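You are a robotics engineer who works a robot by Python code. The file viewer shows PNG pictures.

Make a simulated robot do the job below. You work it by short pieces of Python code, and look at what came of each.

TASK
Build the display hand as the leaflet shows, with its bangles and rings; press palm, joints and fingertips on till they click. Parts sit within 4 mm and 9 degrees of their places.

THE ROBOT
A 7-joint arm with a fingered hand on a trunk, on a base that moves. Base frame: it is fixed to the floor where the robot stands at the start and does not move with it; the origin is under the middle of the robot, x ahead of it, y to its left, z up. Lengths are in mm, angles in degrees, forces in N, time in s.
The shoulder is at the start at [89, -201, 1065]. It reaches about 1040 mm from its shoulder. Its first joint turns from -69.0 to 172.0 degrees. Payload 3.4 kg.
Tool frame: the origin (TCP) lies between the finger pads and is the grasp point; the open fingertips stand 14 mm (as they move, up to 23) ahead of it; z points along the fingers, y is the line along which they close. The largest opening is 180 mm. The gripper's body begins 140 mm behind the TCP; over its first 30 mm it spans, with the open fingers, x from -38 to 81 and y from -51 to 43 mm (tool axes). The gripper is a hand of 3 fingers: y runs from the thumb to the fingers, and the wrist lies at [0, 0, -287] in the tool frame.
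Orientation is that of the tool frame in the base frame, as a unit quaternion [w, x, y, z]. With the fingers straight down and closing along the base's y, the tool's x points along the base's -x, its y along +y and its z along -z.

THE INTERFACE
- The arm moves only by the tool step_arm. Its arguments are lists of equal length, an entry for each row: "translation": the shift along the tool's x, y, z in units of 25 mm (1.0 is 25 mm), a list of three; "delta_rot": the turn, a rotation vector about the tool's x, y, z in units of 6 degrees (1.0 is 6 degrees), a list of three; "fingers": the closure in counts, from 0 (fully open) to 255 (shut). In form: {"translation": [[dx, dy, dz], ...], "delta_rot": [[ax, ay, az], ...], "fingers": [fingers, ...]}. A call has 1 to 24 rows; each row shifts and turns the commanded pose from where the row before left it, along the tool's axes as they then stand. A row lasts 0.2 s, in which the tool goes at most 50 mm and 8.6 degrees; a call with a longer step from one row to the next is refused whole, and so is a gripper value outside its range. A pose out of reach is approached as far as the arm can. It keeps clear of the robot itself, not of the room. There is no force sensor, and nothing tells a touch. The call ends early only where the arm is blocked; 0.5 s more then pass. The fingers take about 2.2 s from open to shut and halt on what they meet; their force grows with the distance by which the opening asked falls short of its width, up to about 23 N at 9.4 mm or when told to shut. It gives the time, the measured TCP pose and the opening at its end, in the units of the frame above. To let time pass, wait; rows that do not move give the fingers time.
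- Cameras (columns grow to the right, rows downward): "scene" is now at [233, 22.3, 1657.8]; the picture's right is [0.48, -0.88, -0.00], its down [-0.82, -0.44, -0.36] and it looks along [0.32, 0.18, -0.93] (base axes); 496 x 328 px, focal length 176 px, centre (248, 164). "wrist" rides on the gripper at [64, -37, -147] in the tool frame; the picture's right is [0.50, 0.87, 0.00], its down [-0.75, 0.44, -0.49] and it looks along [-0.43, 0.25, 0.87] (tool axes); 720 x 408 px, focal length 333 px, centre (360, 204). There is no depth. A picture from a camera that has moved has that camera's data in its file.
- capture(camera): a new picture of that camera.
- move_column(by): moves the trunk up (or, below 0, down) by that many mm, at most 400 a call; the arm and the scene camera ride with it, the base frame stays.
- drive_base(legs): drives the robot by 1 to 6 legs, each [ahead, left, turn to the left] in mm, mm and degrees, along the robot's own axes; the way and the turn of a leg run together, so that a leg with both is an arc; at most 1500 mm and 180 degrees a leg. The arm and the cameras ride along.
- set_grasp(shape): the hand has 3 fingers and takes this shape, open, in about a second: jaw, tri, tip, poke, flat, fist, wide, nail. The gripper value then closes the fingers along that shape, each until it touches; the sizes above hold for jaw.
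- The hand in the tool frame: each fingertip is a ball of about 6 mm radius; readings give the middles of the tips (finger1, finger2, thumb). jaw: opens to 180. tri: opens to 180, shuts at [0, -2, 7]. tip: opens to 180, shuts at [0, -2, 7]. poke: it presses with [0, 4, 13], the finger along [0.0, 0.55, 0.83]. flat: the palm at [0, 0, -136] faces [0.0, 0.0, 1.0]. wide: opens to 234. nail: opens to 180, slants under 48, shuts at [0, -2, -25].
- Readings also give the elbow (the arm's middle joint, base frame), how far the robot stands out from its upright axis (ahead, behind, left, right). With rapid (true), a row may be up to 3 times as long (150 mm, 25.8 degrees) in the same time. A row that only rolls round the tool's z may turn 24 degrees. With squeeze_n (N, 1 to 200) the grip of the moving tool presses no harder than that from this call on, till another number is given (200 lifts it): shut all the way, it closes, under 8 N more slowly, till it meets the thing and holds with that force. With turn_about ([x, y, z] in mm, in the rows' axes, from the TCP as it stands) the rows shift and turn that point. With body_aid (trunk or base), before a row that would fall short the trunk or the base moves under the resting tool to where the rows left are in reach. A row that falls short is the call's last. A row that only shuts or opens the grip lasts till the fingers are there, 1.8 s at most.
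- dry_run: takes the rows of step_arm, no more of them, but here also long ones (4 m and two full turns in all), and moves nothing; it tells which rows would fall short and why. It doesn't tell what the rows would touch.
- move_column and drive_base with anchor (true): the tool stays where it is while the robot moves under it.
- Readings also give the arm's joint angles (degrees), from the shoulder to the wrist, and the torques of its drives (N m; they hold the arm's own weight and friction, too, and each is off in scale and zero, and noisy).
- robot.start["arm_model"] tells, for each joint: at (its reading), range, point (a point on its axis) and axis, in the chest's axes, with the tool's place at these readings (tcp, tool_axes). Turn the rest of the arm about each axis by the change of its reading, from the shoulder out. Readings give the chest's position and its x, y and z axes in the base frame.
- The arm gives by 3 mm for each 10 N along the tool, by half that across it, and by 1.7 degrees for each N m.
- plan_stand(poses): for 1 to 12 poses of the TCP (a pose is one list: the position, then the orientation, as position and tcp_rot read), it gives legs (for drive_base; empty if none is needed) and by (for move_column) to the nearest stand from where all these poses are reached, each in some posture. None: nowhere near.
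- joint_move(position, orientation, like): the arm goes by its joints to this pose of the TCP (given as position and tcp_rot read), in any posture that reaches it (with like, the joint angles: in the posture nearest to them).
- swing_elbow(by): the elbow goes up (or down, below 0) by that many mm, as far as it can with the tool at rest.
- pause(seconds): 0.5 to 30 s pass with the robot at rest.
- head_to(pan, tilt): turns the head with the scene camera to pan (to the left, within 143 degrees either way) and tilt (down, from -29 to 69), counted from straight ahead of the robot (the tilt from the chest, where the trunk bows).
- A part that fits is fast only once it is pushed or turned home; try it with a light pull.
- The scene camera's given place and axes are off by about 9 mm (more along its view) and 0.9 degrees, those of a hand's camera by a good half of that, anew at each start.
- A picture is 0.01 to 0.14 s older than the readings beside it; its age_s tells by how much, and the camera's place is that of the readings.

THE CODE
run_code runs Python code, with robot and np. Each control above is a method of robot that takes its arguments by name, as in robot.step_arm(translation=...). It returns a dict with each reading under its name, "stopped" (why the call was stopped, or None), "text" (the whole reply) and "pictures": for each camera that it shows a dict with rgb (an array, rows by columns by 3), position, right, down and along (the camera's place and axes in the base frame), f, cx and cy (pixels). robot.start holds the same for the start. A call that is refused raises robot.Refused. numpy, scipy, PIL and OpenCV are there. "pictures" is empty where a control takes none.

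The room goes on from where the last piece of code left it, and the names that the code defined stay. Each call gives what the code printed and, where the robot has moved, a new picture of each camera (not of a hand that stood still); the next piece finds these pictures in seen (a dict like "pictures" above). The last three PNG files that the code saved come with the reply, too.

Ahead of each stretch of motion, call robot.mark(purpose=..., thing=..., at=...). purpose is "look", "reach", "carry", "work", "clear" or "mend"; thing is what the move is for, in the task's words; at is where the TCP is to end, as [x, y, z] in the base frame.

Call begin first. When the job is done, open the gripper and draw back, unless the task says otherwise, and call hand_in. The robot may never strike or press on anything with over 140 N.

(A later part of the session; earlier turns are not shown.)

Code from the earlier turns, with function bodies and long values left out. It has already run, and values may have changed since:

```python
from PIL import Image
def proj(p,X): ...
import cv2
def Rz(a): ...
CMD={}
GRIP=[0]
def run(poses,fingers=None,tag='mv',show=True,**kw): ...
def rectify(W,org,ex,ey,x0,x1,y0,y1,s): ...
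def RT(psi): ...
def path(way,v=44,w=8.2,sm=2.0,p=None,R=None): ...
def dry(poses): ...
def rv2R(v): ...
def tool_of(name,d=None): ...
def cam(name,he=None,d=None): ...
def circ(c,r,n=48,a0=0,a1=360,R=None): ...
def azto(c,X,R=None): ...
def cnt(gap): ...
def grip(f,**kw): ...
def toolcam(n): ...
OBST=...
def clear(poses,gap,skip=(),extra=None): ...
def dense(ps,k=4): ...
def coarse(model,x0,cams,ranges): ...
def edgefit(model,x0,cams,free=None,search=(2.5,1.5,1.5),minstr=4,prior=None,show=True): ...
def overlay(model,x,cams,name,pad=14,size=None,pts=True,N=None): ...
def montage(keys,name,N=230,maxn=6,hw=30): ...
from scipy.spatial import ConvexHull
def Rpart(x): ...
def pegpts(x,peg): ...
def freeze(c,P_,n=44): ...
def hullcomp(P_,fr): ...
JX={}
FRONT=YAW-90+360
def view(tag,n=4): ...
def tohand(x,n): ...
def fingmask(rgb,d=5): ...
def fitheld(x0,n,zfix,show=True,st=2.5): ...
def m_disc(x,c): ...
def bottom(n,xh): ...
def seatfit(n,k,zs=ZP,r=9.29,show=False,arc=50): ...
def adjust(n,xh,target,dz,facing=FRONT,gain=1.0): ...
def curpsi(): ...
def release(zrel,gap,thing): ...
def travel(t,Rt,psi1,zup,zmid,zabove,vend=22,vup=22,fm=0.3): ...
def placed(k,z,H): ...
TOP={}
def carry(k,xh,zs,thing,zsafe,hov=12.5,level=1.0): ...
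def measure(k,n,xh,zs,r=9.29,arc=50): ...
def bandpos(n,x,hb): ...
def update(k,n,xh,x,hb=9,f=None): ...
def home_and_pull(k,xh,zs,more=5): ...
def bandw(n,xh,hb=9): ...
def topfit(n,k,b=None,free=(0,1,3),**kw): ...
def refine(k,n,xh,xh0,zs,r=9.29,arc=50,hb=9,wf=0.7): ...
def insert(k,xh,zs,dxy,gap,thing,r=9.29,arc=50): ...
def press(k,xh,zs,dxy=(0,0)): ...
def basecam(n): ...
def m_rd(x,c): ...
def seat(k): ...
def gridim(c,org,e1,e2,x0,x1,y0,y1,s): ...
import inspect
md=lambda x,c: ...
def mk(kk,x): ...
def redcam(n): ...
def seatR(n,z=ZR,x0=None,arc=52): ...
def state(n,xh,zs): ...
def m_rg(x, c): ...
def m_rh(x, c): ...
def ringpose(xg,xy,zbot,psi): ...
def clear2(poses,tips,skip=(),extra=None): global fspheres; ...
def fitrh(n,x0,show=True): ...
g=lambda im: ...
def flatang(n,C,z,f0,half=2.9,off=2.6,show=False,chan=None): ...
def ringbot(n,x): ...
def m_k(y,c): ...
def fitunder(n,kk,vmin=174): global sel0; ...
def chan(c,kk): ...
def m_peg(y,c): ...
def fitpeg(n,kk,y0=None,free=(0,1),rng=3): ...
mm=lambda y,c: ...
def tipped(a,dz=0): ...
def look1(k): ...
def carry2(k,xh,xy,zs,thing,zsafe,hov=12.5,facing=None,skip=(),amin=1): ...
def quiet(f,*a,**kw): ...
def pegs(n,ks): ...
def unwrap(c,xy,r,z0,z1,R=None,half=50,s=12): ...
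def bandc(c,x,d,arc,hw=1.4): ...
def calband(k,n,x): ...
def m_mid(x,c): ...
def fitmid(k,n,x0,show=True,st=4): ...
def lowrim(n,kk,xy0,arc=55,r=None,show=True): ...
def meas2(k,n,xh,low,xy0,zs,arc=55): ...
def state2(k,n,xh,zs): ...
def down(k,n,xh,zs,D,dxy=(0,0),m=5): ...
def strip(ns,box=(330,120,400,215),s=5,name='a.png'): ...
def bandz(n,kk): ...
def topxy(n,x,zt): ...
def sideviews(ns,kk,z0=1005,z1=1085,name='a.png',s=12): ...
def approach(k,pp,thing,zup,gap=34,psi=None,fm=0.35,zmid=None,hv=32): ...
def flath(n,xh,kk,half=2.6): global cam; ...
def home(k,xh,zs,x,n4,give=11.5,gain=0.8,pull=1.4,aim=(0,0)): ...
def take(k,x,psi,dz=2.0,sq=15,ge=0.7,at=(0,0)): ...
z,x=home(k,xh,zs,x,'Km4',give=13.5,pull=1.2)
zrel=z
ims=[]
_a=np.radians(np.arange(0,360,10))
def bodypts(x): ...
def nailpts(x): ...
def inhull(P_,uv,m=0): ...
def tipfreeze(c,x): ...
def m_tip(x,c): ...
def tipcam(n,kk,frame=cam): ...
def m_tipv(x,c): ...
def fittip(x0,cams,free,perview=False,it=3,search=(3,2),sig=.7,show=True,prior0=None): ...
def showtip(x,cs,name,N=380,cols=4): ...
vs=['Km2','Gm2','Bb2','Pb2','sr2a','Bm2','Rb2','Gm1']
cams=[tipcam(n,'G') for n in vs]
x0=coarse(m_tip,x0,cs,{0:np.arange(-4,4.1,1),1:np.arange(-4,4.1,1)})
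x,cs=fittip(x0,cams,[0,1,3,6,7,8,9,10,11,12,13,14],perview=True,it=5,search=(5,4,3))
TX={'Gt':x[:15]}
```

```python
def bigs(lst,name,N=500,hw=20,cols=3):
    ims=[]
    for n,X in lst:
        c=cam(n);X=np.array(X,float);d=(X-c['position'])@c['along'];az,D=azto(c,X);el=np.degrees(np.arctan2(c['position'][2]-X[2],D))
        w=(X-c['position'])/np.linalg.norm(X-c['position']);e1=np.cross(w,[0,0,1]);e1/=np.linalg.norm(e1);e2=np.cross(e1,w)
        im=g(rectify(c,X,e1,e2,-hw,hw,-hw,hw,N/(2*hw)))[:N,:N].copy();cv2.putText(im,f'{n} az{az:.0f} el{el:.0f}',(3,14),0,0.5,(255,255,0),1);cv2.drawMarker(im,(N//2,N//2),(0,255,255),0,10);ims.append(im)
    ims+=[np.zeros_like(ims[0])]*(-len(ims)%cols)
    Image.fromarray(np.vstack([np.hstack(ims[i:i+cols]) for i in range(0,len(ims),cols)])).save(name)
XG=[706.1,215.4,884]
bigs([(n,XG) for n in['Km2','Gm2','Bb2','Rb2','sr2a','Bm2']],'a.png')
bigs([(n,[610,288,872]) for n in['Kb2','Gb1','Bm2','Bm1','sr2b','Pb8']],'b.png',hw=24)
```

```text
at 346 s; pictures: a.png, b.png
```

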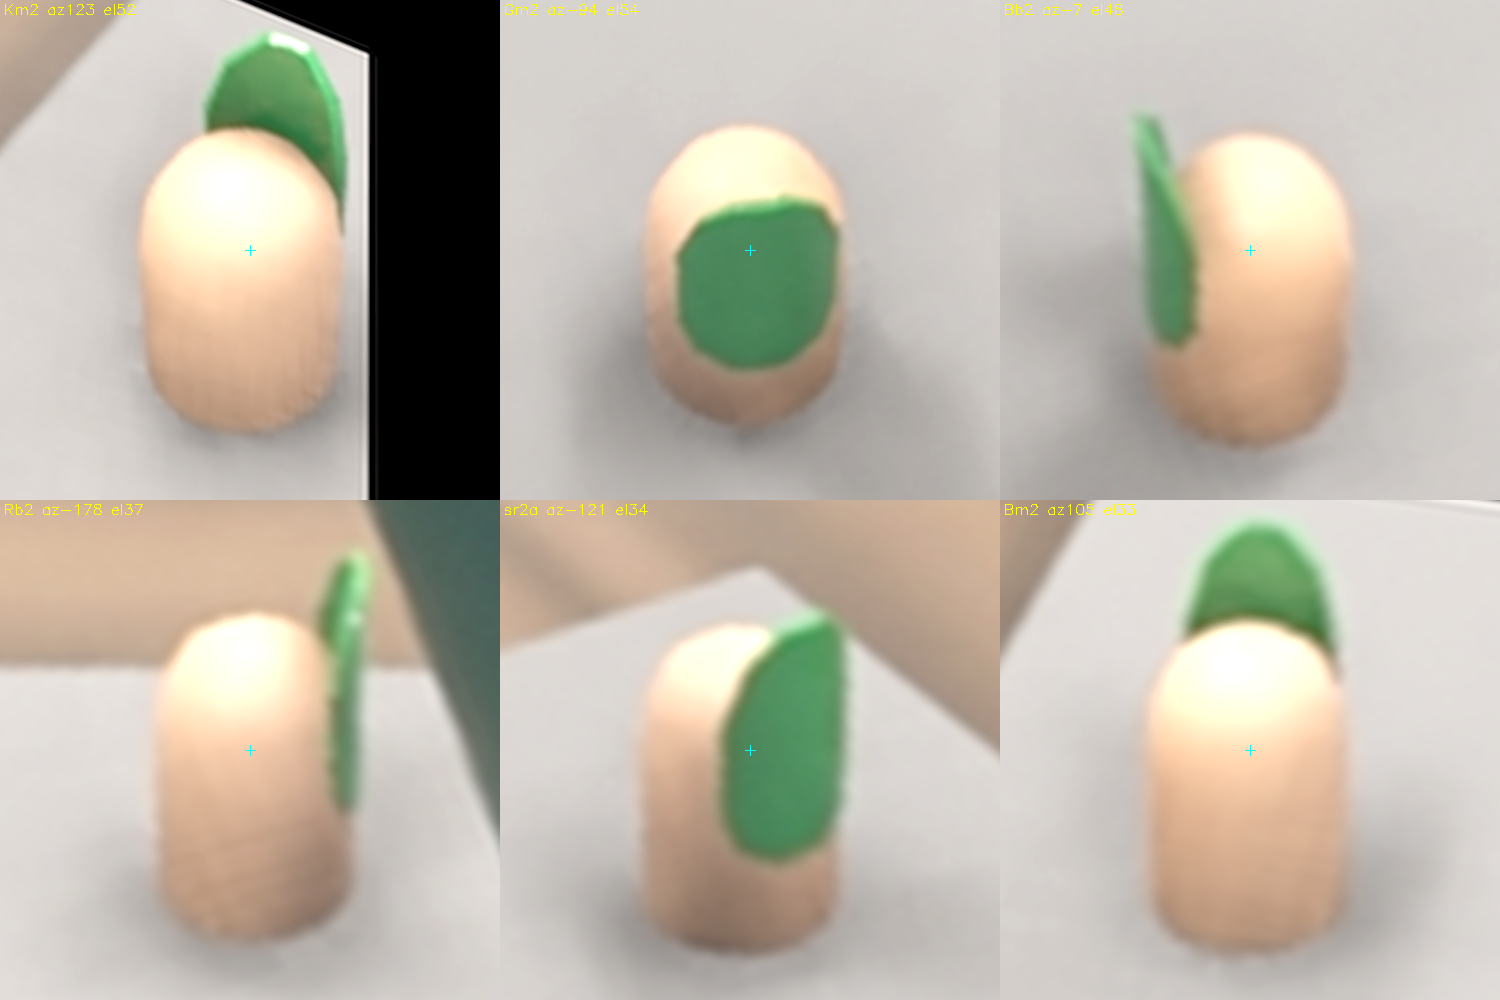

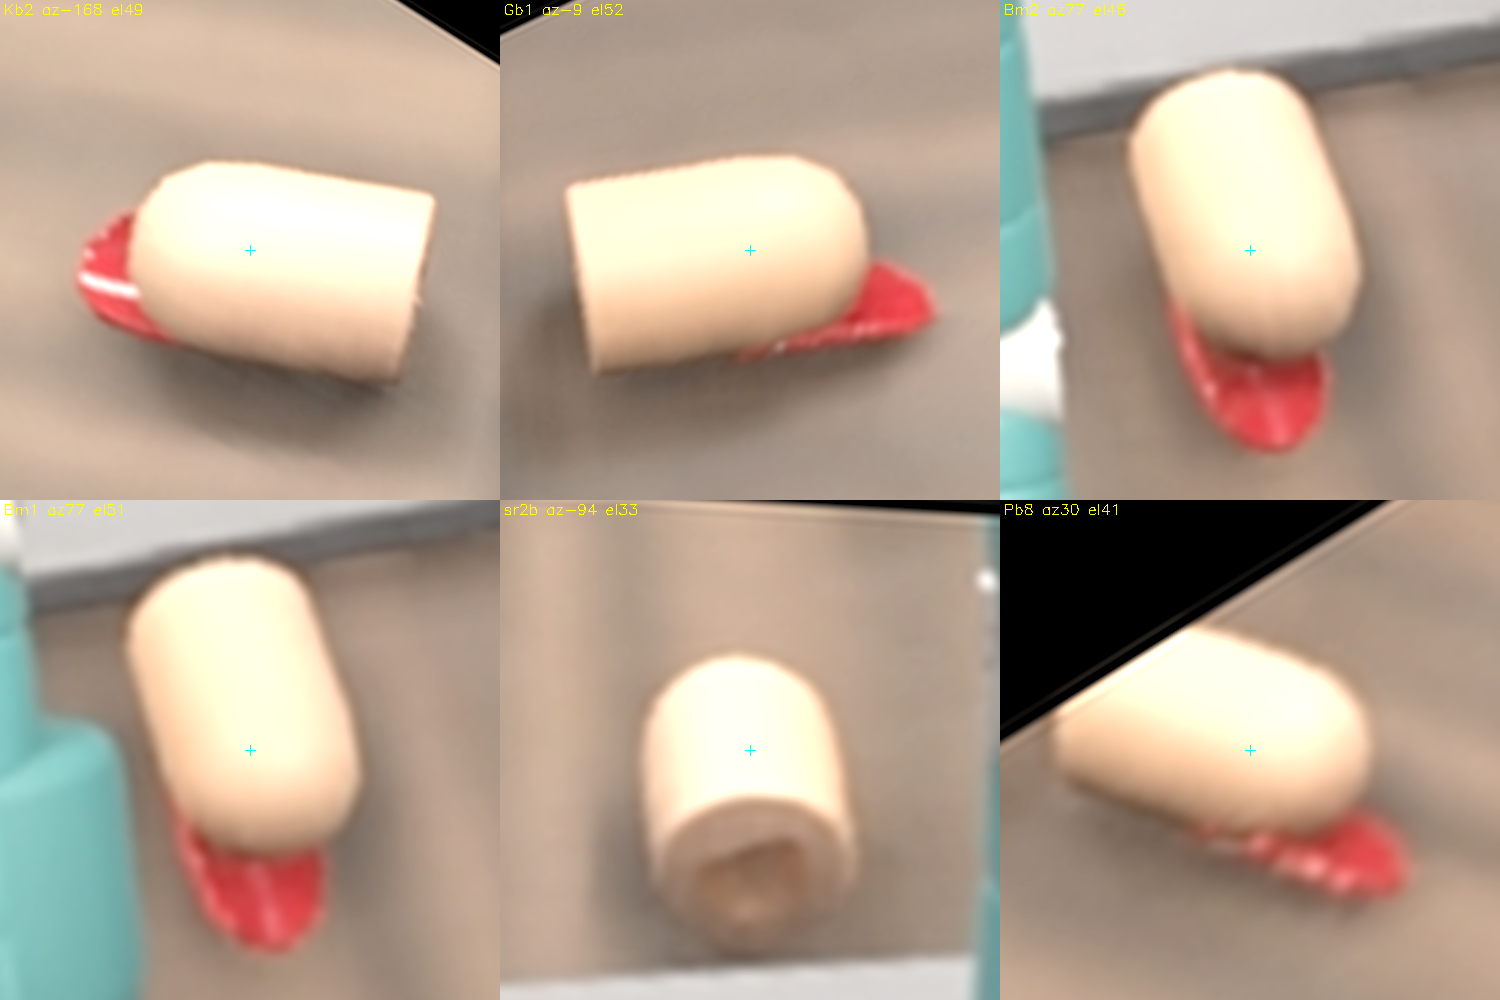

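```python
def nailpts(x):
    d,zc,a,b,ln,kap=x[9:15];th=NTH[0];out=[]
    for sc in(1,.5,0):
        y=sc*a*np.cos(_a)*(1-NTH[1]*np.sin(_a));zz=b*np.sin(_a)
        for o in((-th/2,th/2) if sc==1 else(th/2,)):out.append(np.c_[d+o+zz*np.tan(np.radians(ln))-kap*.01*y*y/2,y,zc+zz])
    return x[:3]+np.vstack(out)@Rpart(x).T
NTH=[1.0,0.1]
for egg in(0.0,0.15,0.3):
    NTH[1]=egg;x0=TX['Gt'].copy();x0[3]=281;x0[9]=8.3;x0[14]=12;x0[10]=19
    x,cs=fittip(x0,cams,[0,1,3,6,7,8,9,10,11,12,13,14],perview=True,it=5,search=(3,2),show=False);x=edgefit(m_tipv,x,cs,free=[0,1,3,6,7,8,9,10,11,12,13,14]+list(range(15,len(x))),search=(1.5,),prior=lambda x:x[15:]*.3/.7,show=False);print(egg,x[:15].round(2));edgefit(m_tipv,x,cs,free=[3],search=(1.5,))
    if egg==.15:xb,csb=x,cs
NTH[1]=.15;showtip(xb,csb,'a.png')
```

```text
0.0 [705.97 215.36 869.   276.05   0.     0.     8.08  14.76  10.67   7.8   18.99   6.35  11.27   1.22   9.93]
fit [705.97, 215.36, 869.0, 276.09, 0.0, 0.0, 8.08, 14.76, 10.67, 7.8, 18.99, 6.35, 11.27, 1.22, 9.93, -0.3, 1.03, 1.03, 0.09, 0.18, -0.27, -0.23, 0.26, 0.63, 0.47, 0.44, 0.42, -0.87, 1.21, 0.07, 1.33] sd [0.25] n ['82/84', '96/99', '87/88', '80/80', '86/86', '77/78', '71/74', '94/98'] mad 0.17
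0.15 [705.79 215.3  869.   276.17   0.     0.     8.08  14.71  10.75   7.93  19.61   6.42  11.14   0.7   10.64]
fit [705.79, 215.3, 869.0, 276.17, 0.0, 0.0, 8.08, 14.71, 10.75, 7.93, 19.61, 6.42, 11.14, 0.7, 10.64, -0.28, 1.26, 0.94, 0.27, 0.11, -0.43, -0.04, 0.23, 0.5, 0.54, 0.62, 0.32, -0.83, 1.34, 0.04, 1.51] sd [0.28] n ['83/85', '95/98', '87/88', '80/80', '86/86', '78/80', '74/76', '92/97'] mad 0.16
0.3 [706.02 215.39 869.   276.22   0.     0.     8.08  14.73  10.75   7.85  20.1    6.39  11.29  -0.3   11.04]
fit [706.02, 215.39, 869.0, 276.33, 0.0, 0.0, 8.08, 14.73, 10.75, 7.85, 20.1, 6.39, 11.29, -0.3, 11.04, -0.3, 0.99, 1.0, 0.01, 0.19, -0.22, -0.29, 0.32, 0.64, 0.5, 0.37, 0.39, -0.86, 1.12, 0.11, 1.26] sd [0.36] n ['81/85', '91/97', '87/88', '78/80', '83/85', '79/80', '73/75', '88/96'] mad 0.16
at 346 s; pictures: a.png
```

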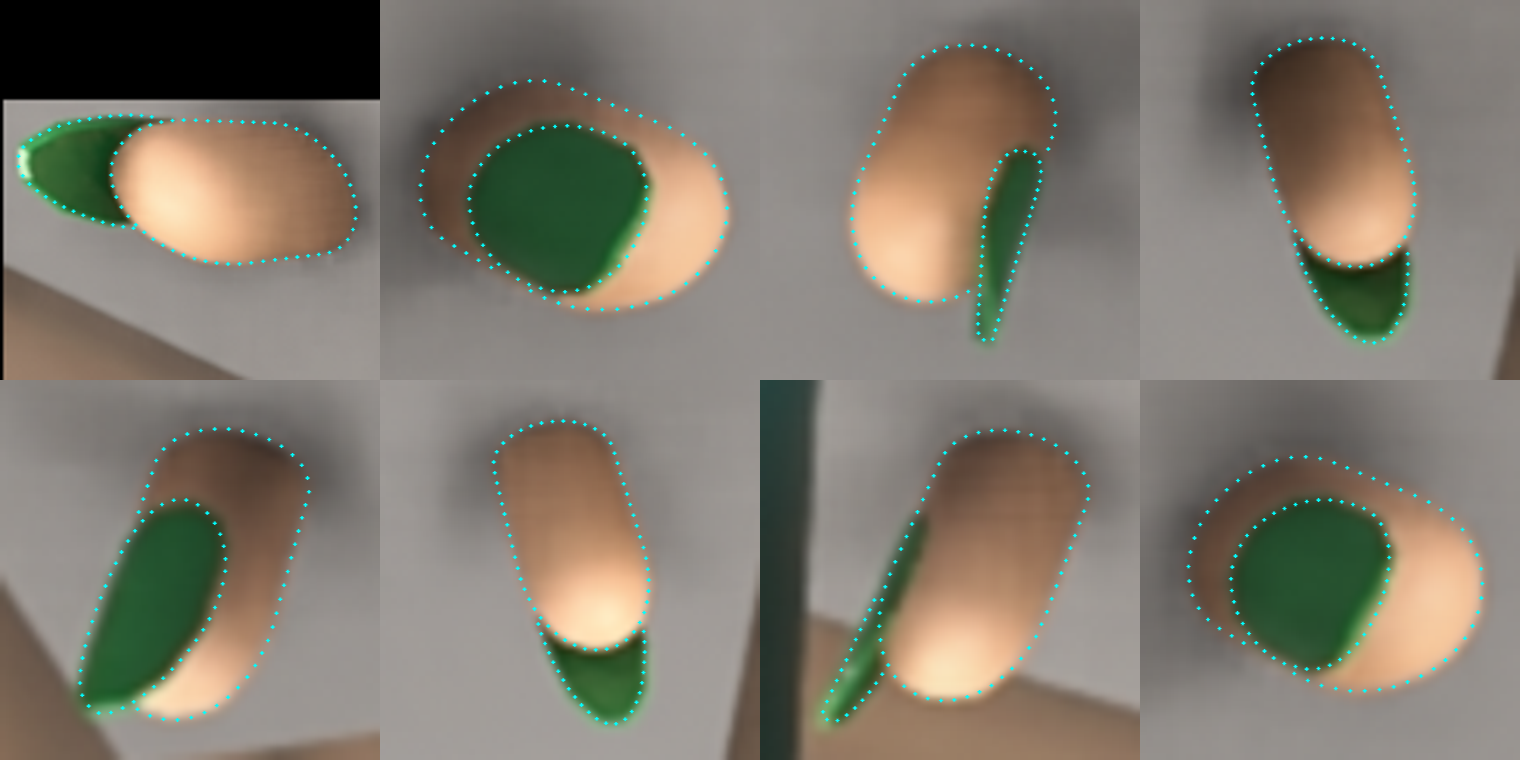

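```python
TX['Gt']=xb[:15].copy();G_=TX['Gt']
def fit0(k,vs,xy,z,f,dh=0,name='a.png',rng=6):
    cams=[tipcam(n,k) for n in vs];x0=G_.copy();x0[:4]=[*xy,z,f];x0[7]+=dh;x0[10]+=dh
    cs=[{**tipfreeze(c,x0),'part':'b'} for c in cams];x0=coarse(m_tip,x0,cs,{0:np.arange(-rng,rng+.1,1),1:np.arange(-rng,rng+.1,1)})
    cs=[tipfreeze(c,x0) for c in cams];x0=coarse(m_tip,x0,cs,{3:np.arange(-25,25.1,5),0:[-1,0,1],1:[-1,0,1]})
    pr=lambda x:[(x[10]-x[7]-4.9)*.2,(x[12]-11.14)*.3]
    x,cs=fittip(x0,cams,[0,1,3,7,10,12],perview=True,it=5,search=(2.5,2),prior0=pr,show=False);print(k,x[:15].round(2),x[15:].round(1));TX[k]=x[:15].copy()
    return np.hstack([overlay(m_tipv,x,[c],None,N=250,pad=6) for c in cs]+[np.zeros((250,250,3),np.uint8)]*(6-len(cs)))
i1=fit0('Pt',['sr2b','gr2b','gr1','w1','stand','y400'],(432,137),862,160,-3)
i2=fit0('Kt',['w2','w1','pa2','pa1','stand','start'],(633,-55),869,215,-1)
i3=fit0('Bt',['pa3','w1','pa1','stand','start'],(640,-150),862,140,-1)
Image.fromarray(np.vstack([i1,i2,i3])).save('a.png')
```

```text
Pt [432.38 137.25 862.   150.4    0.     0.     8.08  10.32  10.75   7.93  15.04   6.42  10.25   0.7   10.64] [-1.   0.4  0.5  1.   0.4  0.1  0.1  0.1  0.2 -0.1 -0.1 -0.1]
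Kt [633.58 -56.21 869.   195.48   0.     0.     8.08  13.94  10.75   7.93  19.45   6.42  10.11   0.7   10.64] [ 0.1 -0.   0.1  0.  -0.9  1.3  0.1 -0.2  0.1  0.1 -0.1 -0.5]
Bt [ 639.68 -153.48  862.    138.99    0.      0.      8.08   12.6    10.75    7.93   16.95    6.42   10.28    0.7    10.64] [-0.1  0.4 -0.1 -0.5  0.1 -0.4 -0.1 -0.3 -0.3 -0.4]
at 346 s; pictures: a.png
```

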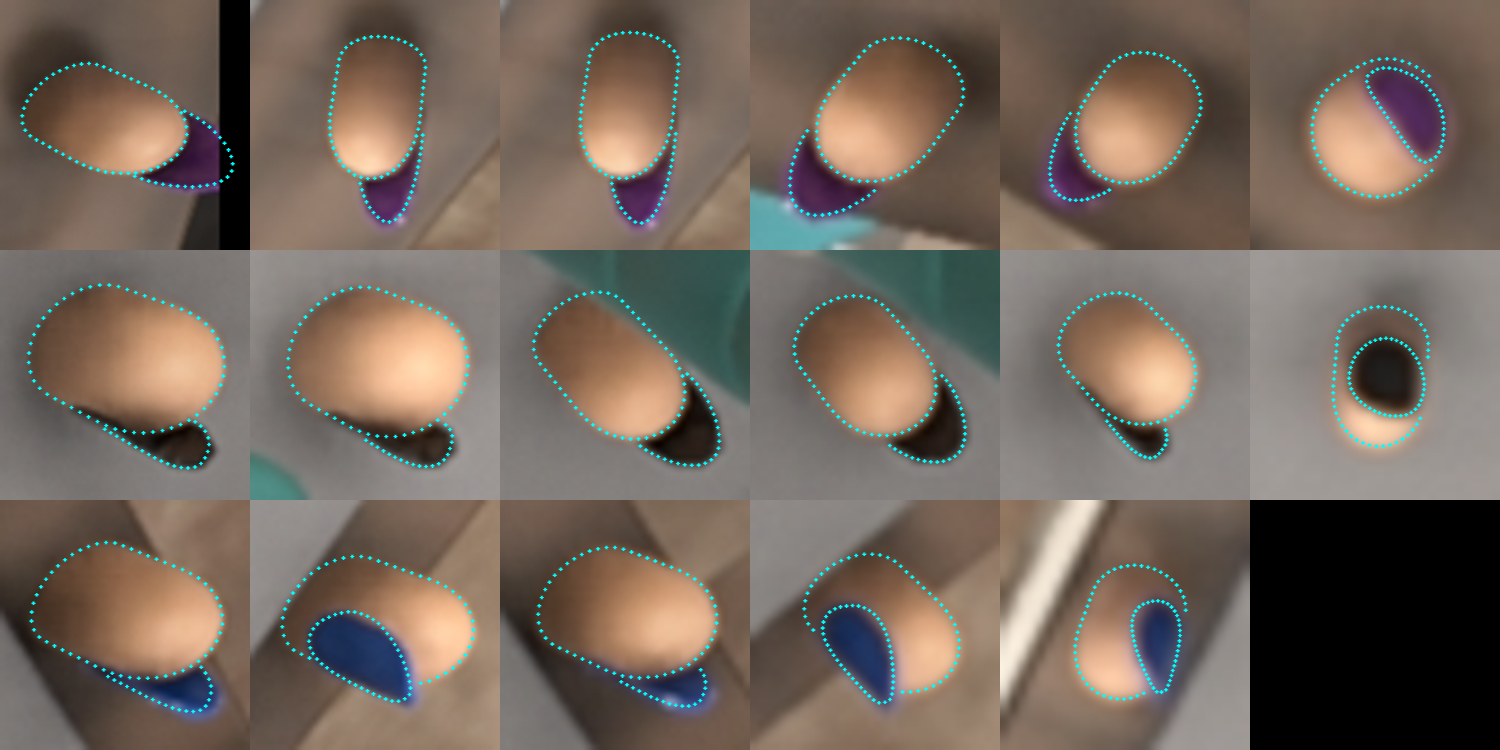

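```python
def setR(x,M):
    z=M[:,2];ax=np.cross([0,0,1],z);v=ax/(np.linalg.norm(ax)+1e-12)*np.degrees(np.arccos(np.clip(z[2],-1,1)));Y=rv2R(v).T@M;x=x.copy();x[3]=np.degrees(np.arctan2(Y[1,0],Y[0,0]));x[4:6]=v[:2];return x
zax=Rz(92)@[1,0,0];xax=np.array([0,0,-1.]);M=np.c_[xax,np.cross(zax,xax),zax]
x0=setR(G_,M);x0[:3]=[609.5,272,870.3]
vs=['Kb2','Gb1','Bm2','Bm1','sr2b','Pb8','w3','Kb1'];cams=[tipcam(n,'R') for n in vs]
cs=[{**tipfreeze(c,x0),'part':'b'} for c in cams];x0=coarse(m_tip,x0,cs,{0:np.arange(-4,4.1,1),1:np.arange(-4,4.1,1)})
x,cs=fittip(x0,cams,[0,1,2,3,4,5,7,10,12],perview=True,it=6,search=(4,3,2),show=False);print(x.round(2));M=Rpart(x);print(M.round(3));showtip(x,cs,'a.png');TX['Rt']=x[:15].copy()
```

```text
[627.89 280.33 898.91  71.88 -87.89  -0.72   8.08  14.44  10.75   7.93  19.78   6.42  10.17   0.7   10.64  35.48 -14.31   0.29 -11.34 -14.47 -14.35
 -14.85 -11.09  15.01 -32.75 -11.23   0.08   3.89  -3.78  33.09 -14.81]
[[ 0.32 -0.95 -0.01]
 [ 0.04  0.    1.  ]
 [-0.95 -0.32  0.04]]
at 346 s; pictures: a.png
```

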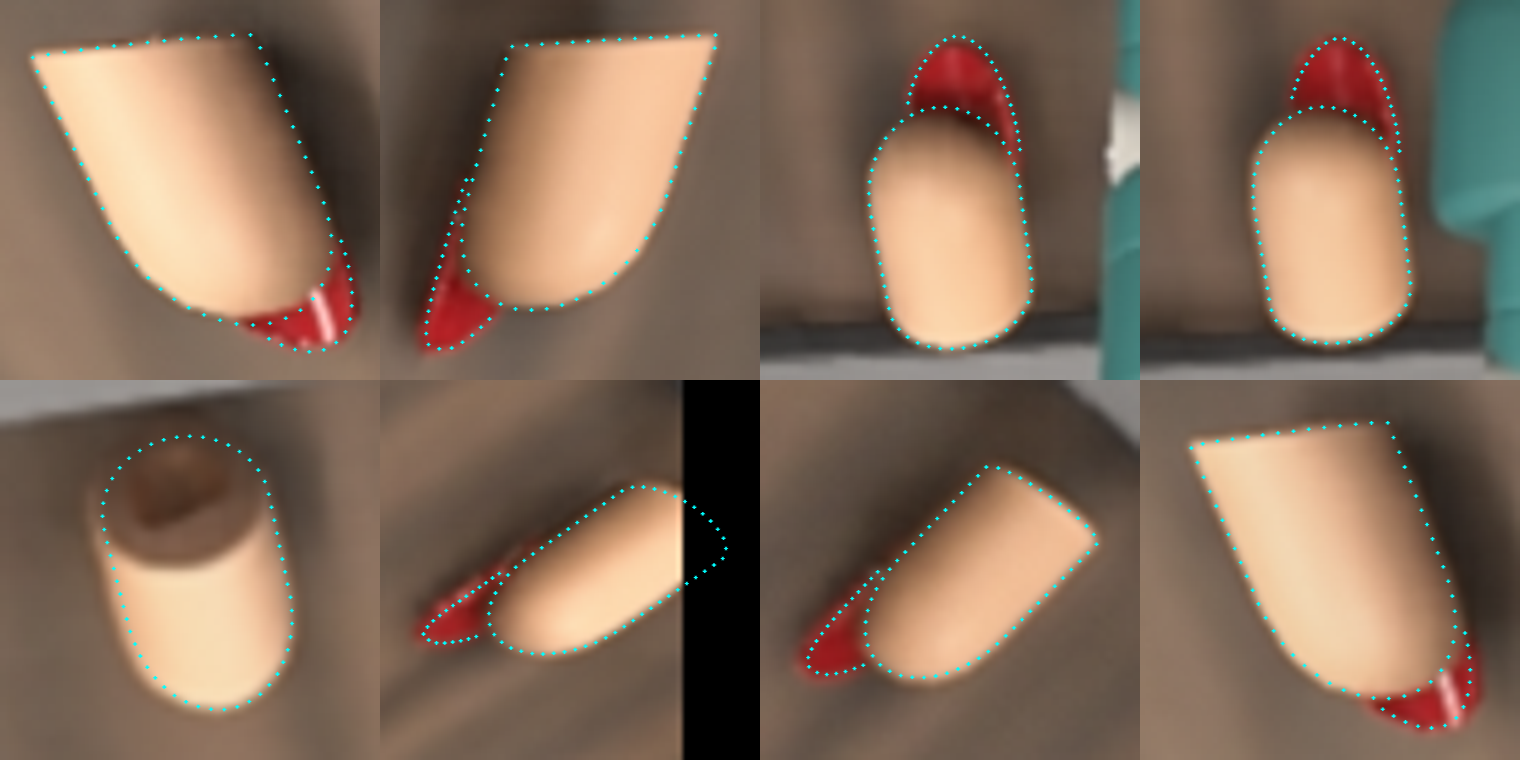

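```python
def fittip(x0,cams,free,perview=False,it=3,search=(3,2),sig=.7,show=True,prior0=None):
    x=np.array(x0[:15],float);free=list(free);pr=prior0
    if perview:
        cams=[{**c,'vi':i} for i,c in enumerate(cams)];x=np.r_[x,np.zeros(2*len(cams))];free+=list(range(15,len(x)));pr=lambda x:np.r_[np.repeat(x[15:]*.3/sig/5,25),prior0(x) if prior0 else[]]
    for i in range(it):
        cs=[]
        for c in cams:
            xx=x.copy()
            if 'vi' in c:xx[:3]+=c['right']*x[15+2*c['vi']]+c['down']*x[16+2*c['vi']]
            cs.append(tipfreeze(c,xx))
        x=edgefit(m_tipv,x,cs,free=free,search=search if i==0 else(1.5,),prior=pr,show=show and i==it-1,minstr=5)
    return x,cs
x0=TX['Rt'].copy();x0[:3]=[609.5,272,871];x0[6]=9;x0[9]=8.9;x0[7]=16.5;x0[8]=12;x0[10]=22;x0[11]=7.2;x0[12]=11.5
cs=[{**tipfreeze(c,x0),'part':'b'} for c in cams];x0=coarse(m_tip,x0,cs,{0:np.arange(-4,4.1,1),1:np.arange(-4,4.1,1)})
x,cs=fittip(x0,cams,[0,1,2,3,4,5,6,7,8,9,10,11,12],perview=True,it=6,search=(4,3,2),show=False);print(x.round(2));M=Rpart(x);print(M.round(3));showtip(x,cs,'a.png');TX['Rt']=x[:15].copy()
```

```text
[609.35 271.85 870.46  71.4  -88.18  -1.     9.17  18.3    9.44   9.31  26.51   6.54   6.97   0.7   10.64  -0.42   0.16  -0.28  -0.16   0.03   0.49
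   0.06   0.99   0.01  -0.8    1.2    0.08   0.81  -0.84   0.51   0.02]
[[ 0.33 -0.94 -0.01]
 [ 0.03 -0.    1.  ]
 [-0.94 -0.33  0.03]]
at 346 s; pictures: a.png
```

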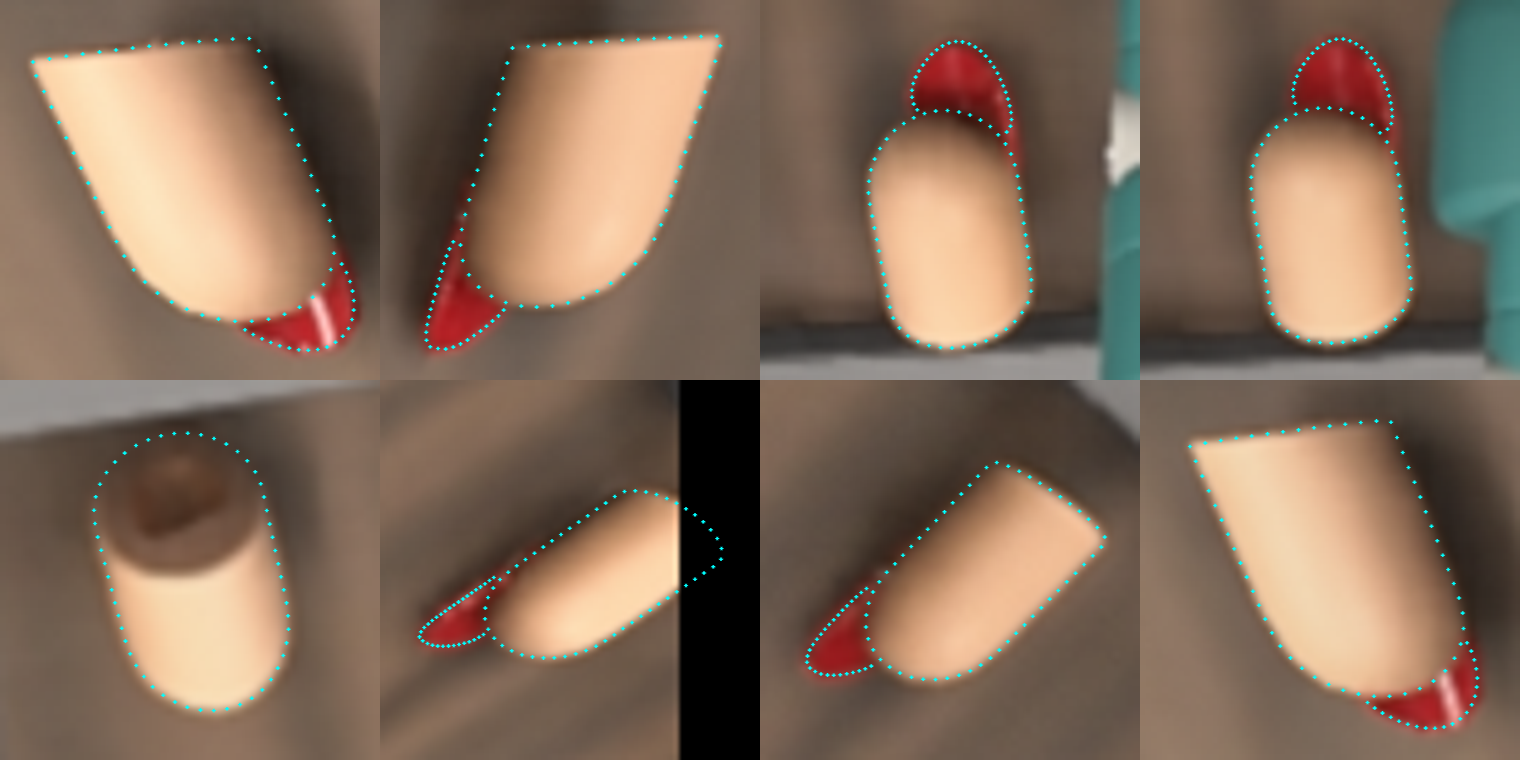

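```python
placed('Km',1049.8,20.8)
for kk in['Pt','Kt','Bt','Gt']:
    x=TX[kk];OBST[kk]=[(x[0],x[1],8.7,x[2]+x[10]+x[12])]
OBST['Rt']=[(609.3,yy,9.2,880) for yy in(278,285,292,298)]
for kk,pp in[('Bt',122.4),('Pt',122.4),('Gt',62.4),('Kt',62.4)]:
    x=TX[kk];psi=(pp+x[3]-FRONT+90)%360-90;t=np.r_[x[:2],x[2]+60];ps=travel(t,RT(psi),psi,1115,1105,x[2]+100,fm=.3)
    print(kk,round(psi,1),len(ps),dry(ps+[(np.r_[x[:2],x[2]+18],RT(psi))]))
ims=[rectify(cam(n),np.array([640,-150,869.]),np.array([1.,0,0]),np.array([0,1.,0]),-40,40,-30,50,5) for n in['pa3','w1','stand']]
ims2=[rectify(cam(n),np.array([432,137,869.]),np.array([1.,0,0]),np.array([0,1.,0]),-30,50,-40,40,5) for n in['sr2b','gr2b','w1']]
im=np.vstack([np.hstack(ims),np.hstack(ims2)]).copy()
for i in range(3):
    cv2.circle(im,(400*i+200-2,250+17),40,(0,255,255));cv2.circle(im,(400*i+152,600-1),40,(0,255,255))
Image.fromarray(im).save('a.png')
```

```text
Bt -41.0 22 every row is in reach
Pt -29.6 18 every row is in reach
Gt 36.2 14 every row is in reach
Kt -44.5 20 every row is in reach
at 346 s; pictures: scene, wrist, a.png
```

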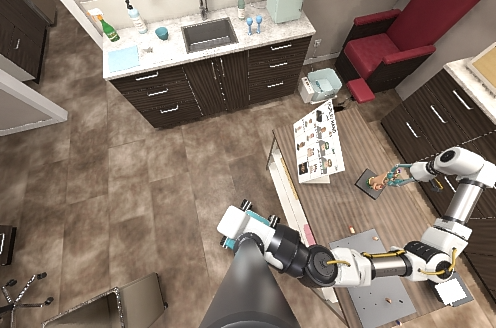

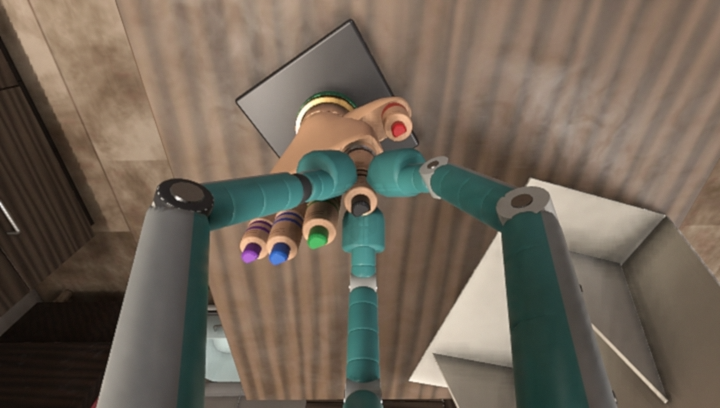

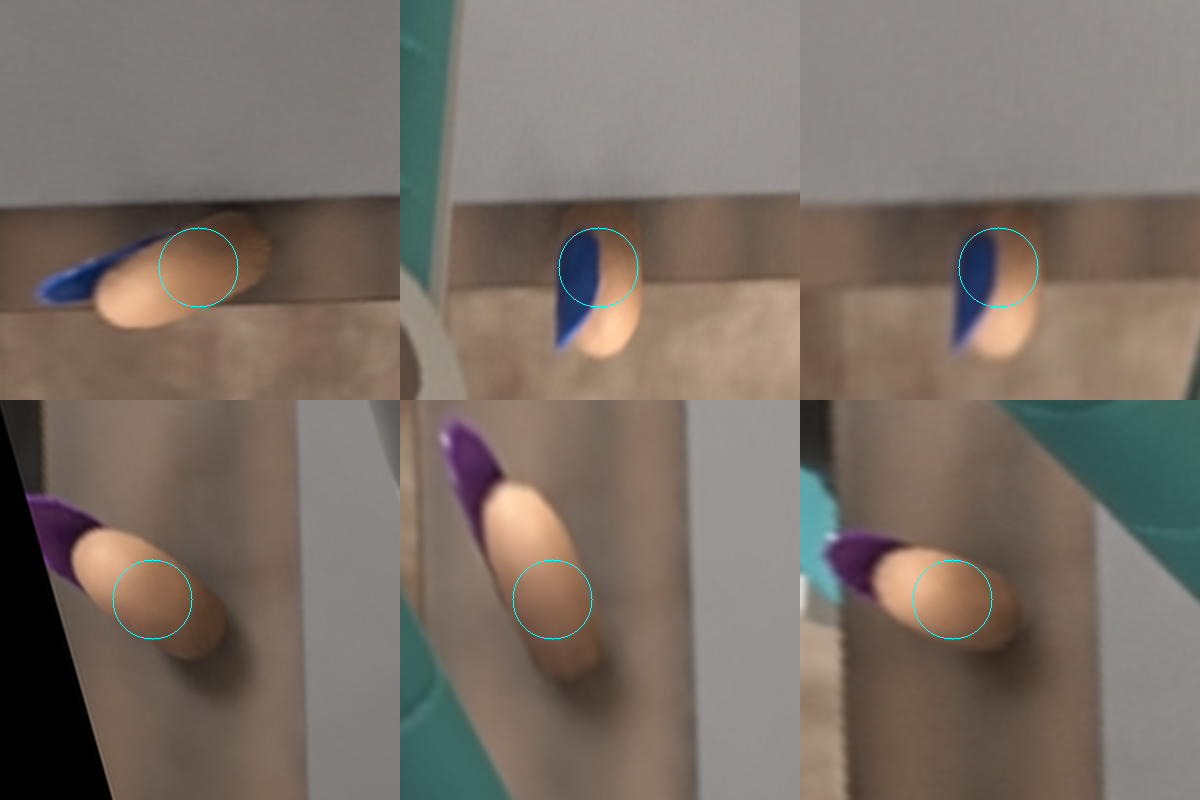

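```python
release(zrel+.2,34,'black middle joint');placed('Km',1049.8,20.8)
def approach_t(k,pp,thing,zup,ztcp,gap=34,fm=.3,zmid=None,hv=24):
    x=TX[k];psi=(pp+x[3]-FRONT+90)%360-90;t=np.r_[x[:2],ztcp+hv]
    ps=travel(t,RT(psi),psi,zup,zmid or zup,ztcp+70,fm=fm,vup=18)
    cl=clear(dense(ps)[2:],gap);cg=clear([(np.r_[x[:2],ztcp+d],RT(psi)) for d in(0,10)],gap,skip=[k]);d=dry(ps+[(np.r_[x[:2],ztcp-1],RT(psi))])
    print('psi',round(psi,1),len(ps),d,cl,cg);assert d.startswith('every') and cg[0][0][0]>2 and cl[0][0][0]>0
    robot.mark(purpose='reach',thing=thing,at=[float(x[0]),float(x[1]),float(ztcp)])
    r=run(ps,[GRIP[0]]*3+[cnt(gap)]*(len(ps)-3));view(k+'1',n=12)
    c=tipcam(k+'1',k);x=coarse(m_tip,x,[tipfreeze(c,x)],{0:np.arange(-4,4.1,.8),1:np.arange(-4,4.1,.8)})
    x,cs=fittip(x,[c],[0,1,3],search=(2,1.5));showtip(x,cs,'a.png',N=600);print('prior',TX[k][:4],'err',tool_of(k+'1')[0]-CMD['p']);return x,psi
k='Bt';xw_,psi=approach_t(k,122.4,'blue fingertip',1114,883.3,zmid=1095)
```

```text
psi -41.0 22 every row is in reach [((5.5, 2), 'Gm'), ((7.2, 0), 'Km'), ((10.7, 0), 'Gb')] [((41.4, 0), 'Kt'), ((61.4, 0), 'pins'), ((167.2, 0), 'cal')]
t 353.2 pos [638.2, -155.3, 907.6] err [-1.48 -1.82  0.3 ] ang [ 0.11 -0.04  0.04] gap 34.0 q [73.7, 125.5, -113.8, 68.8, -64.6, 59.5, 112.2] chest [59.5, 400.3, 1320.3]
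fit [640.97, -153.64, 862.0, 136.02, 0.0, 0.0, 8.08, 12.6, 10.75, 7.93, 16.95, 6.42, 10.28, 0.7, 10.64] sd [0.1, 0.09, 1.8] n ['82/92'] mad 0.28
prior [ 639.68 -153.48  862.    138.99] err [-1.11 -2.25  0.38]
at 353 s; pictures: scene, wrist, a.png
```

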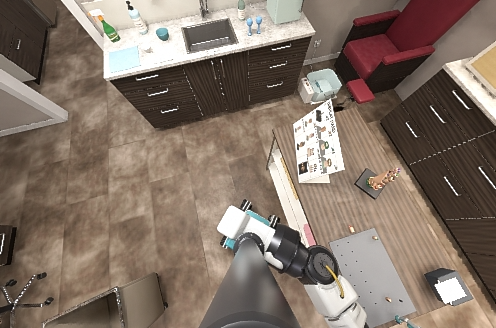

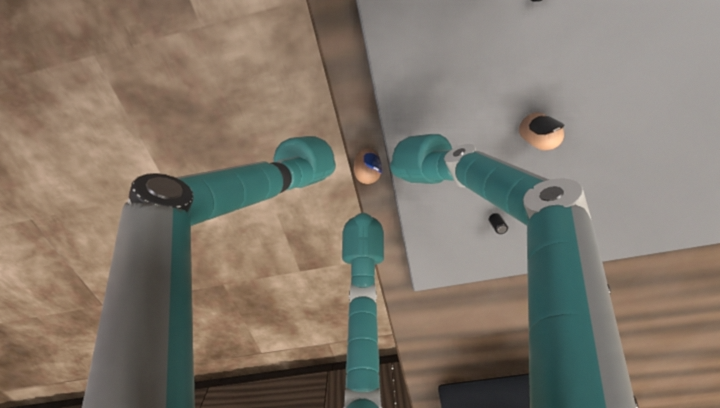

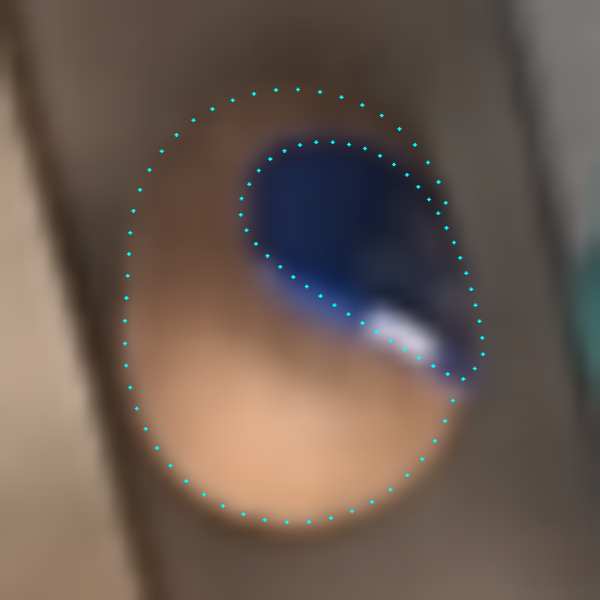

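```python
def refit(k,vs,free=(0,1,3,7,10,12),N=250):
    cams=[tipcam(n,k) for n in vs];pr=lambda x:[(x[10]-x[7]-4.9)*.3,(x[12]-11.0)*.6]
    x,cs=fittip(TX[k],cams,free,perview=True,it=5,search=(2.5,2),prior0=pr,show=False);print(k,x[:15].round(2),x[15:].round(1));TX[k]=x[:15].copy()
    return x,np.hstack([overlay(m_tipv,x,[c],None,N=N,pad=6) for c in cs]+[np.zeros((N,N,3),np.uint8)]*(1500//N-len(cs)))
xa,i1=refit('Bt',['Bt1','pa3','w1','pa1','stand'],N=300);_,i2=refit('Kt',['Bt1','w2','pa1','stand','gr1'],N=300)
Image.fromarray(np.vstack([i1,i2])).save('a.png')
x,cs=fittip(TX['Bt'],[tipcam('Bt1',k)],[0,1,3],search=(2,1.5));xw_=x
```

```text
Bt [ 639.71 -153.34  862.    139.32    0.      0.      8.08   12.76   10.75    7.93   16.89    6.42   10.3     0.7    10.64] [ 0.   1.1 -0.   0.2 -0.1 -0.4  0.1 -0.5 -0.  -0.2]
Kt [633.82 -56.04 869.   195.77   0.     0.     8.08  13.84  10.75   7.93  18.65   6.42  11.36   0.7   10.64] [ 0.4  1.   0.1  0.2  0.3 -0.2  0.   0.3 -0.1  0.4]
fit [640.91, -153.62, 862.0, 136.57, 0.0, 0.0, 8.08, 12.76, 10.75, 7.93, 16.89, 6.42, 10.3, 0.7, 10.64] sd [0.08, 0.08, 1.73] n ['83/92'] mad 0.24
at 353 s; pictures: a.png
```

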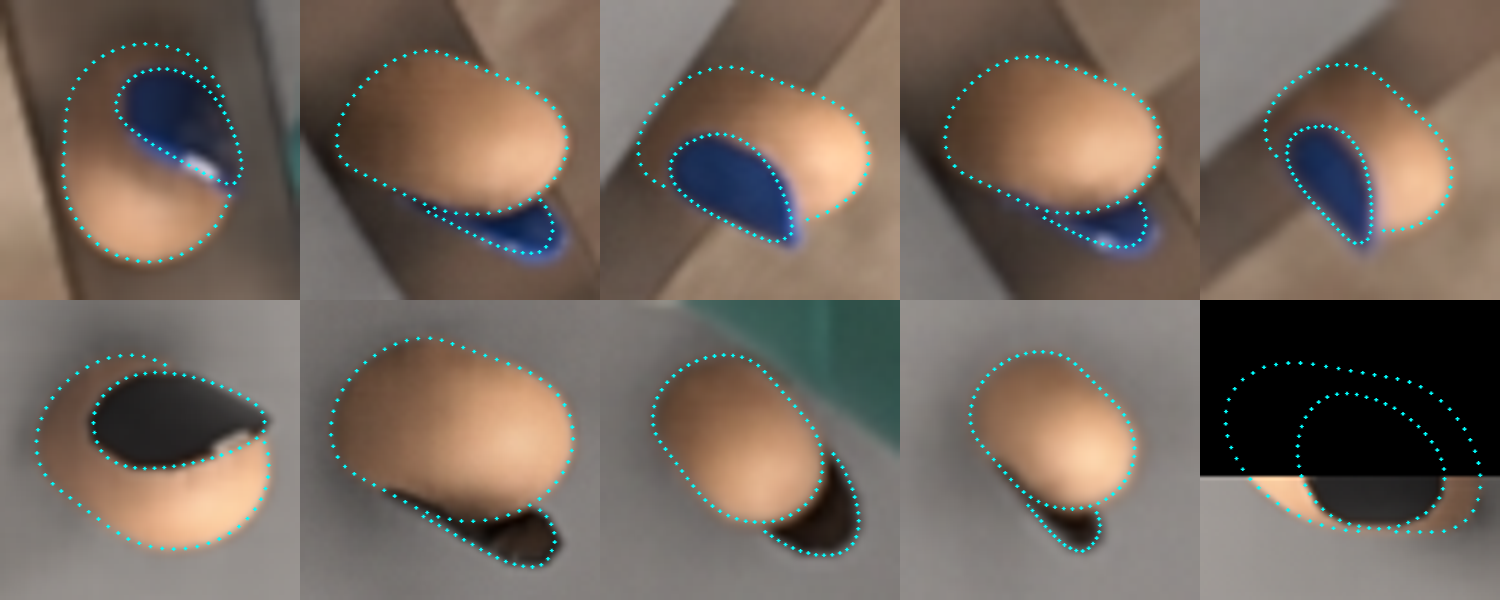

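```python
TX['Bt'][[7,10,12]]=[13.0,17.6,11.1];x,cs=fittip(TX['Bt'],[tipcam('Bt1',k)],[0,1,3],search=(2,1.5));xw_=x;xw_[3]=138
def heldtip(n):
    c=toolcam(n);c['mask']=fingmask(c['rgb'],3);return c
def fitht(n,x0,show=True,st=4,rng=3,free=(0,1,3,4,5)):
    c=heldtip(n);x=coarse(m_tip,x0,[tipfreeze(c,x0)],{0:np.arange(-rng,rng+.1,.75),1:np.arange(-rng,rng+.1,.75)})
    x=coarse(m_tip,x,[tipfreeze(c,x)],{3:np.arange(-16,16.1,4),0:[-.5,0,.5],1:[-.5,0,.5]})
    x,cs=fittip(x,[c],free,search=(2,1.5),prior0=lambda x:[x[4]*.3/st,x[5]*.3/st],show=show,it=4);return x,cs[0]
def take_t(k,x,psi,ztcp,sq=13,ge=0.75,at=(0,0)):
    err=tool_of(k+'1')[0]-CMD['p']
    t=np.r_[x[:2]-ge*err[:2],ztcp-0.3*err[2]]-Rz(psi)@np.r_[at,0]
    r=run(path([(t,RT(psi))],v=10),show=False);view(k+'2a',n=4);r=grip(255,squeeze_n=sq);view(k+'2',n=12)
    zt=0.6*tool_of(k+'2a')[0][2]+0.4*(CMD['p'][2]+0.5);xh=tohand(x,k+'2a');print('was at',xh[:4]);xh[2]=x[2]-zt;xh[4:6]=0
    x0,c0=fitht(k+'2a',xh,free=(0,1,3));xh,cc=fitht(k+'2',x0)
    Image.fromarray(np.hstack([overlay(m_tip,a,[{**b,'rgb':g(b['rgb'])}],None,pad=12,N=700) for a,b in[(x0,c0),(xh,cc)]])).save('a.png');return xh
xh=take_t(k,xw_,psi,883.4)
```

```text
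fit [640.8, -153.57, 862.0, 135.79, 0.0, 0.0, 8.08, 13.0, 10.75, 7.93, 17.6, 6.42, 11.1, 0.7, 10.64] sd [0.08, 0.08, 1.08] n ['87/91'] mad 0.23
t 355.9 pos [639.4, -153.5, 882.4] err [-2.23 -1.62 -0.89] ang [ 0.11 -0.04  0.04] gap 12.8 q [75.8, 123.7, -117.8, 67.5, -63.8, 57.2, 111.8] chest [59.4, 400.4, 1320.3]
tips [[8.4, 5.8, 7.7], [-11.1, 7.5, 7.2], [-0.2, -11.0, 5.8]]
was at [  0.66   0.31 -20.69 178.98]
fit [0.1, 0.16, -21.13, 178.39, 0.0, 0.0, 8.08, 13.0, 10.75, 7.93, 17.6, 6.42, 11.1, 0.7, 10.64] sd [0.05, 0.07, 0.98] n ['88/91'] mad 0.19
fit [1.81, -0.17, -21.13, 181.55, -3.08, -0.2, 8.08, 13.0, 10.75, 7.93, 17.6, 6.42, 11.1, 0.7, 10.64] sd [0.26, 0.6, 1.06, 2.49, 0.58] n ['39/90'] mad 0.15
at 356 s; pictures: scene, wrist, a.png
```

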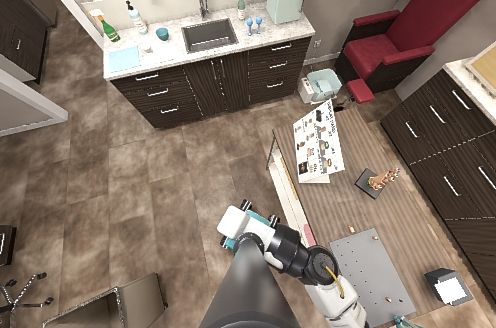

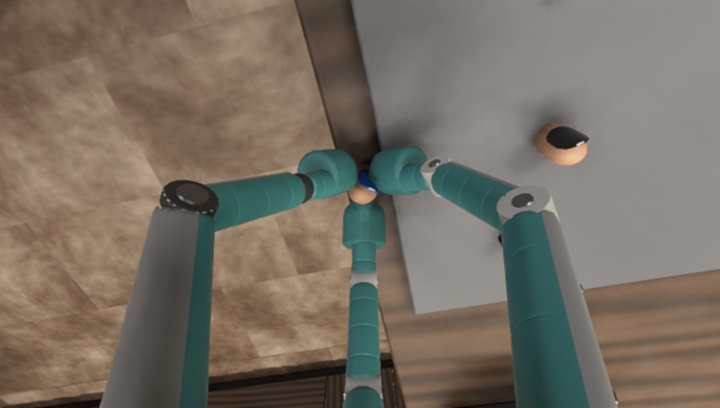

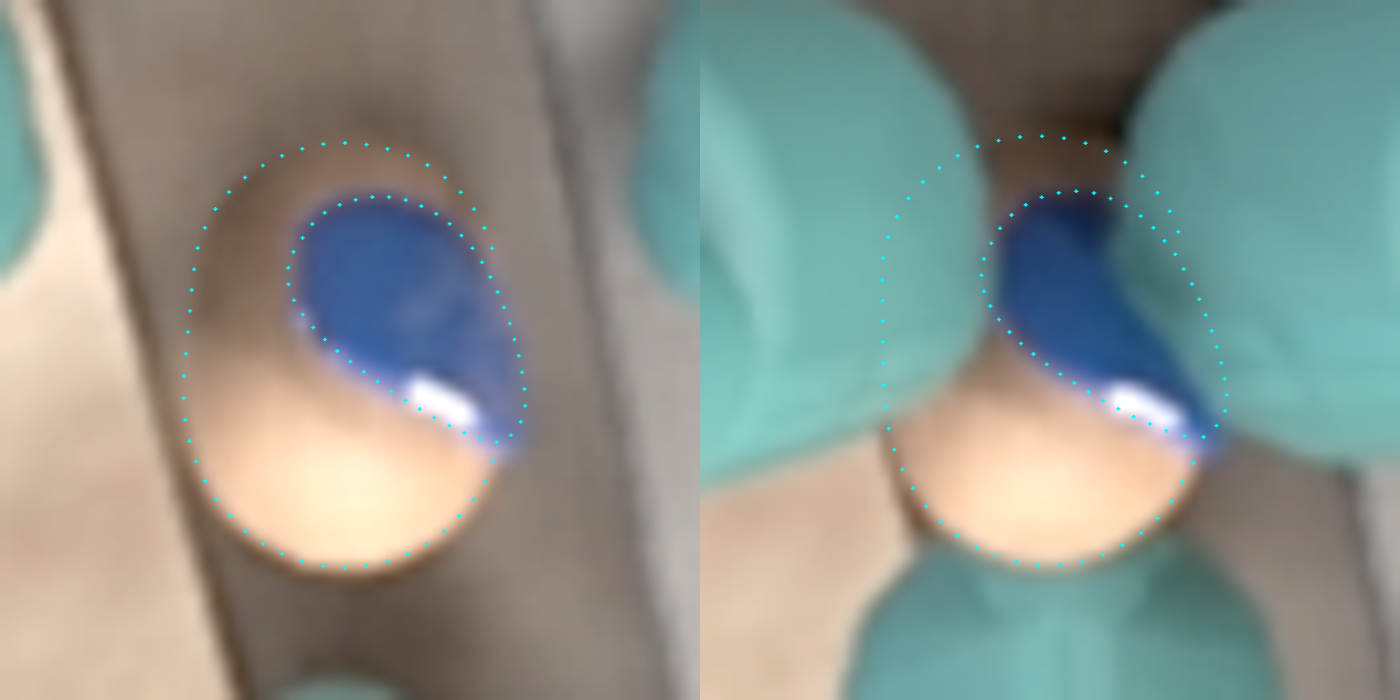

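```python
def pegmulti(kk,vs,free=(0,1,2,3)):
    cs=[]
    for n in vs:
        b=basecam(n);c=chan({**b,'rgb':b['col']},kk);c['mask']=None if kk[0]=='G' else fingmask(c['col'],3);cs.append(c)
    y=JX[kk].copy();y[:3]=np.r_[seat(kk),TOP[kk]];y[3]=FRONT;y[4:6]=0
    for c in cs:c['fr']=freeze(c,pegpts(y,y[8:12]))
    y=coarse(m_peg,y,cs,{0:np.arange(-2,2.1,1),1:np.arange(-2,2.1,1),2:[-1,0,1,2]})
    for i in range(2):
        for c in cs:c['fr']=freeze(c,pegpts(y,y[8:12]))
        y=edgefit(m_peg,y,cs,free=list(free),search=(1.5,1.25),minstr=3,show=False)
    print(kk,(y[:2]-seat(kk)).round(2),'z %.2f (%.2f)'%(y[2],y[2]-TOP[kk]),'facing %.1f'%y[3]);return y,np.hstack([overlay(lambda y,c:m_peg(y,c)+[circ(y[:3],y[6]-.2,24)],y,[{**c,'rgb':c['col']}],None,N=250,pad=5) for c in cs]+[np.zeros((250,250,3),np.uint8)]*(6-len(cs)))
yB,i1=pegmulti('Bm',['Bm17','Pm3','Pm4','Gm5','Km3','Km6']);yP,i2=pegmulti('Pm',['Pm6','Gm5','Gm8','Km3','Km6']);yG,i3=pegmulti('Gm',['Gm8','Km3','Km4','Km6'],free=(0,1,3));yR,i4=pegmulti('Rb',['Pm4','Pm6','Gm3','Gm8','Km3','Km6'])
Image.fromarray(np.vstack([i1,i2,i3,i4])).save('a.png')
```

```text
Bm [0.   0.67] z 1078.37 (1.97) facing 297.2
Pm [0.28 0.08] z 1062.98 (2.08) facing 310.4
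Gm [-0.03  1.03] z 1080.20 (0.00) facing 303.5
Rb [ 0.01 -0.5 ] z 1001.78 (1.38) facing 302.6
at 356 s; pictures: a.png
```

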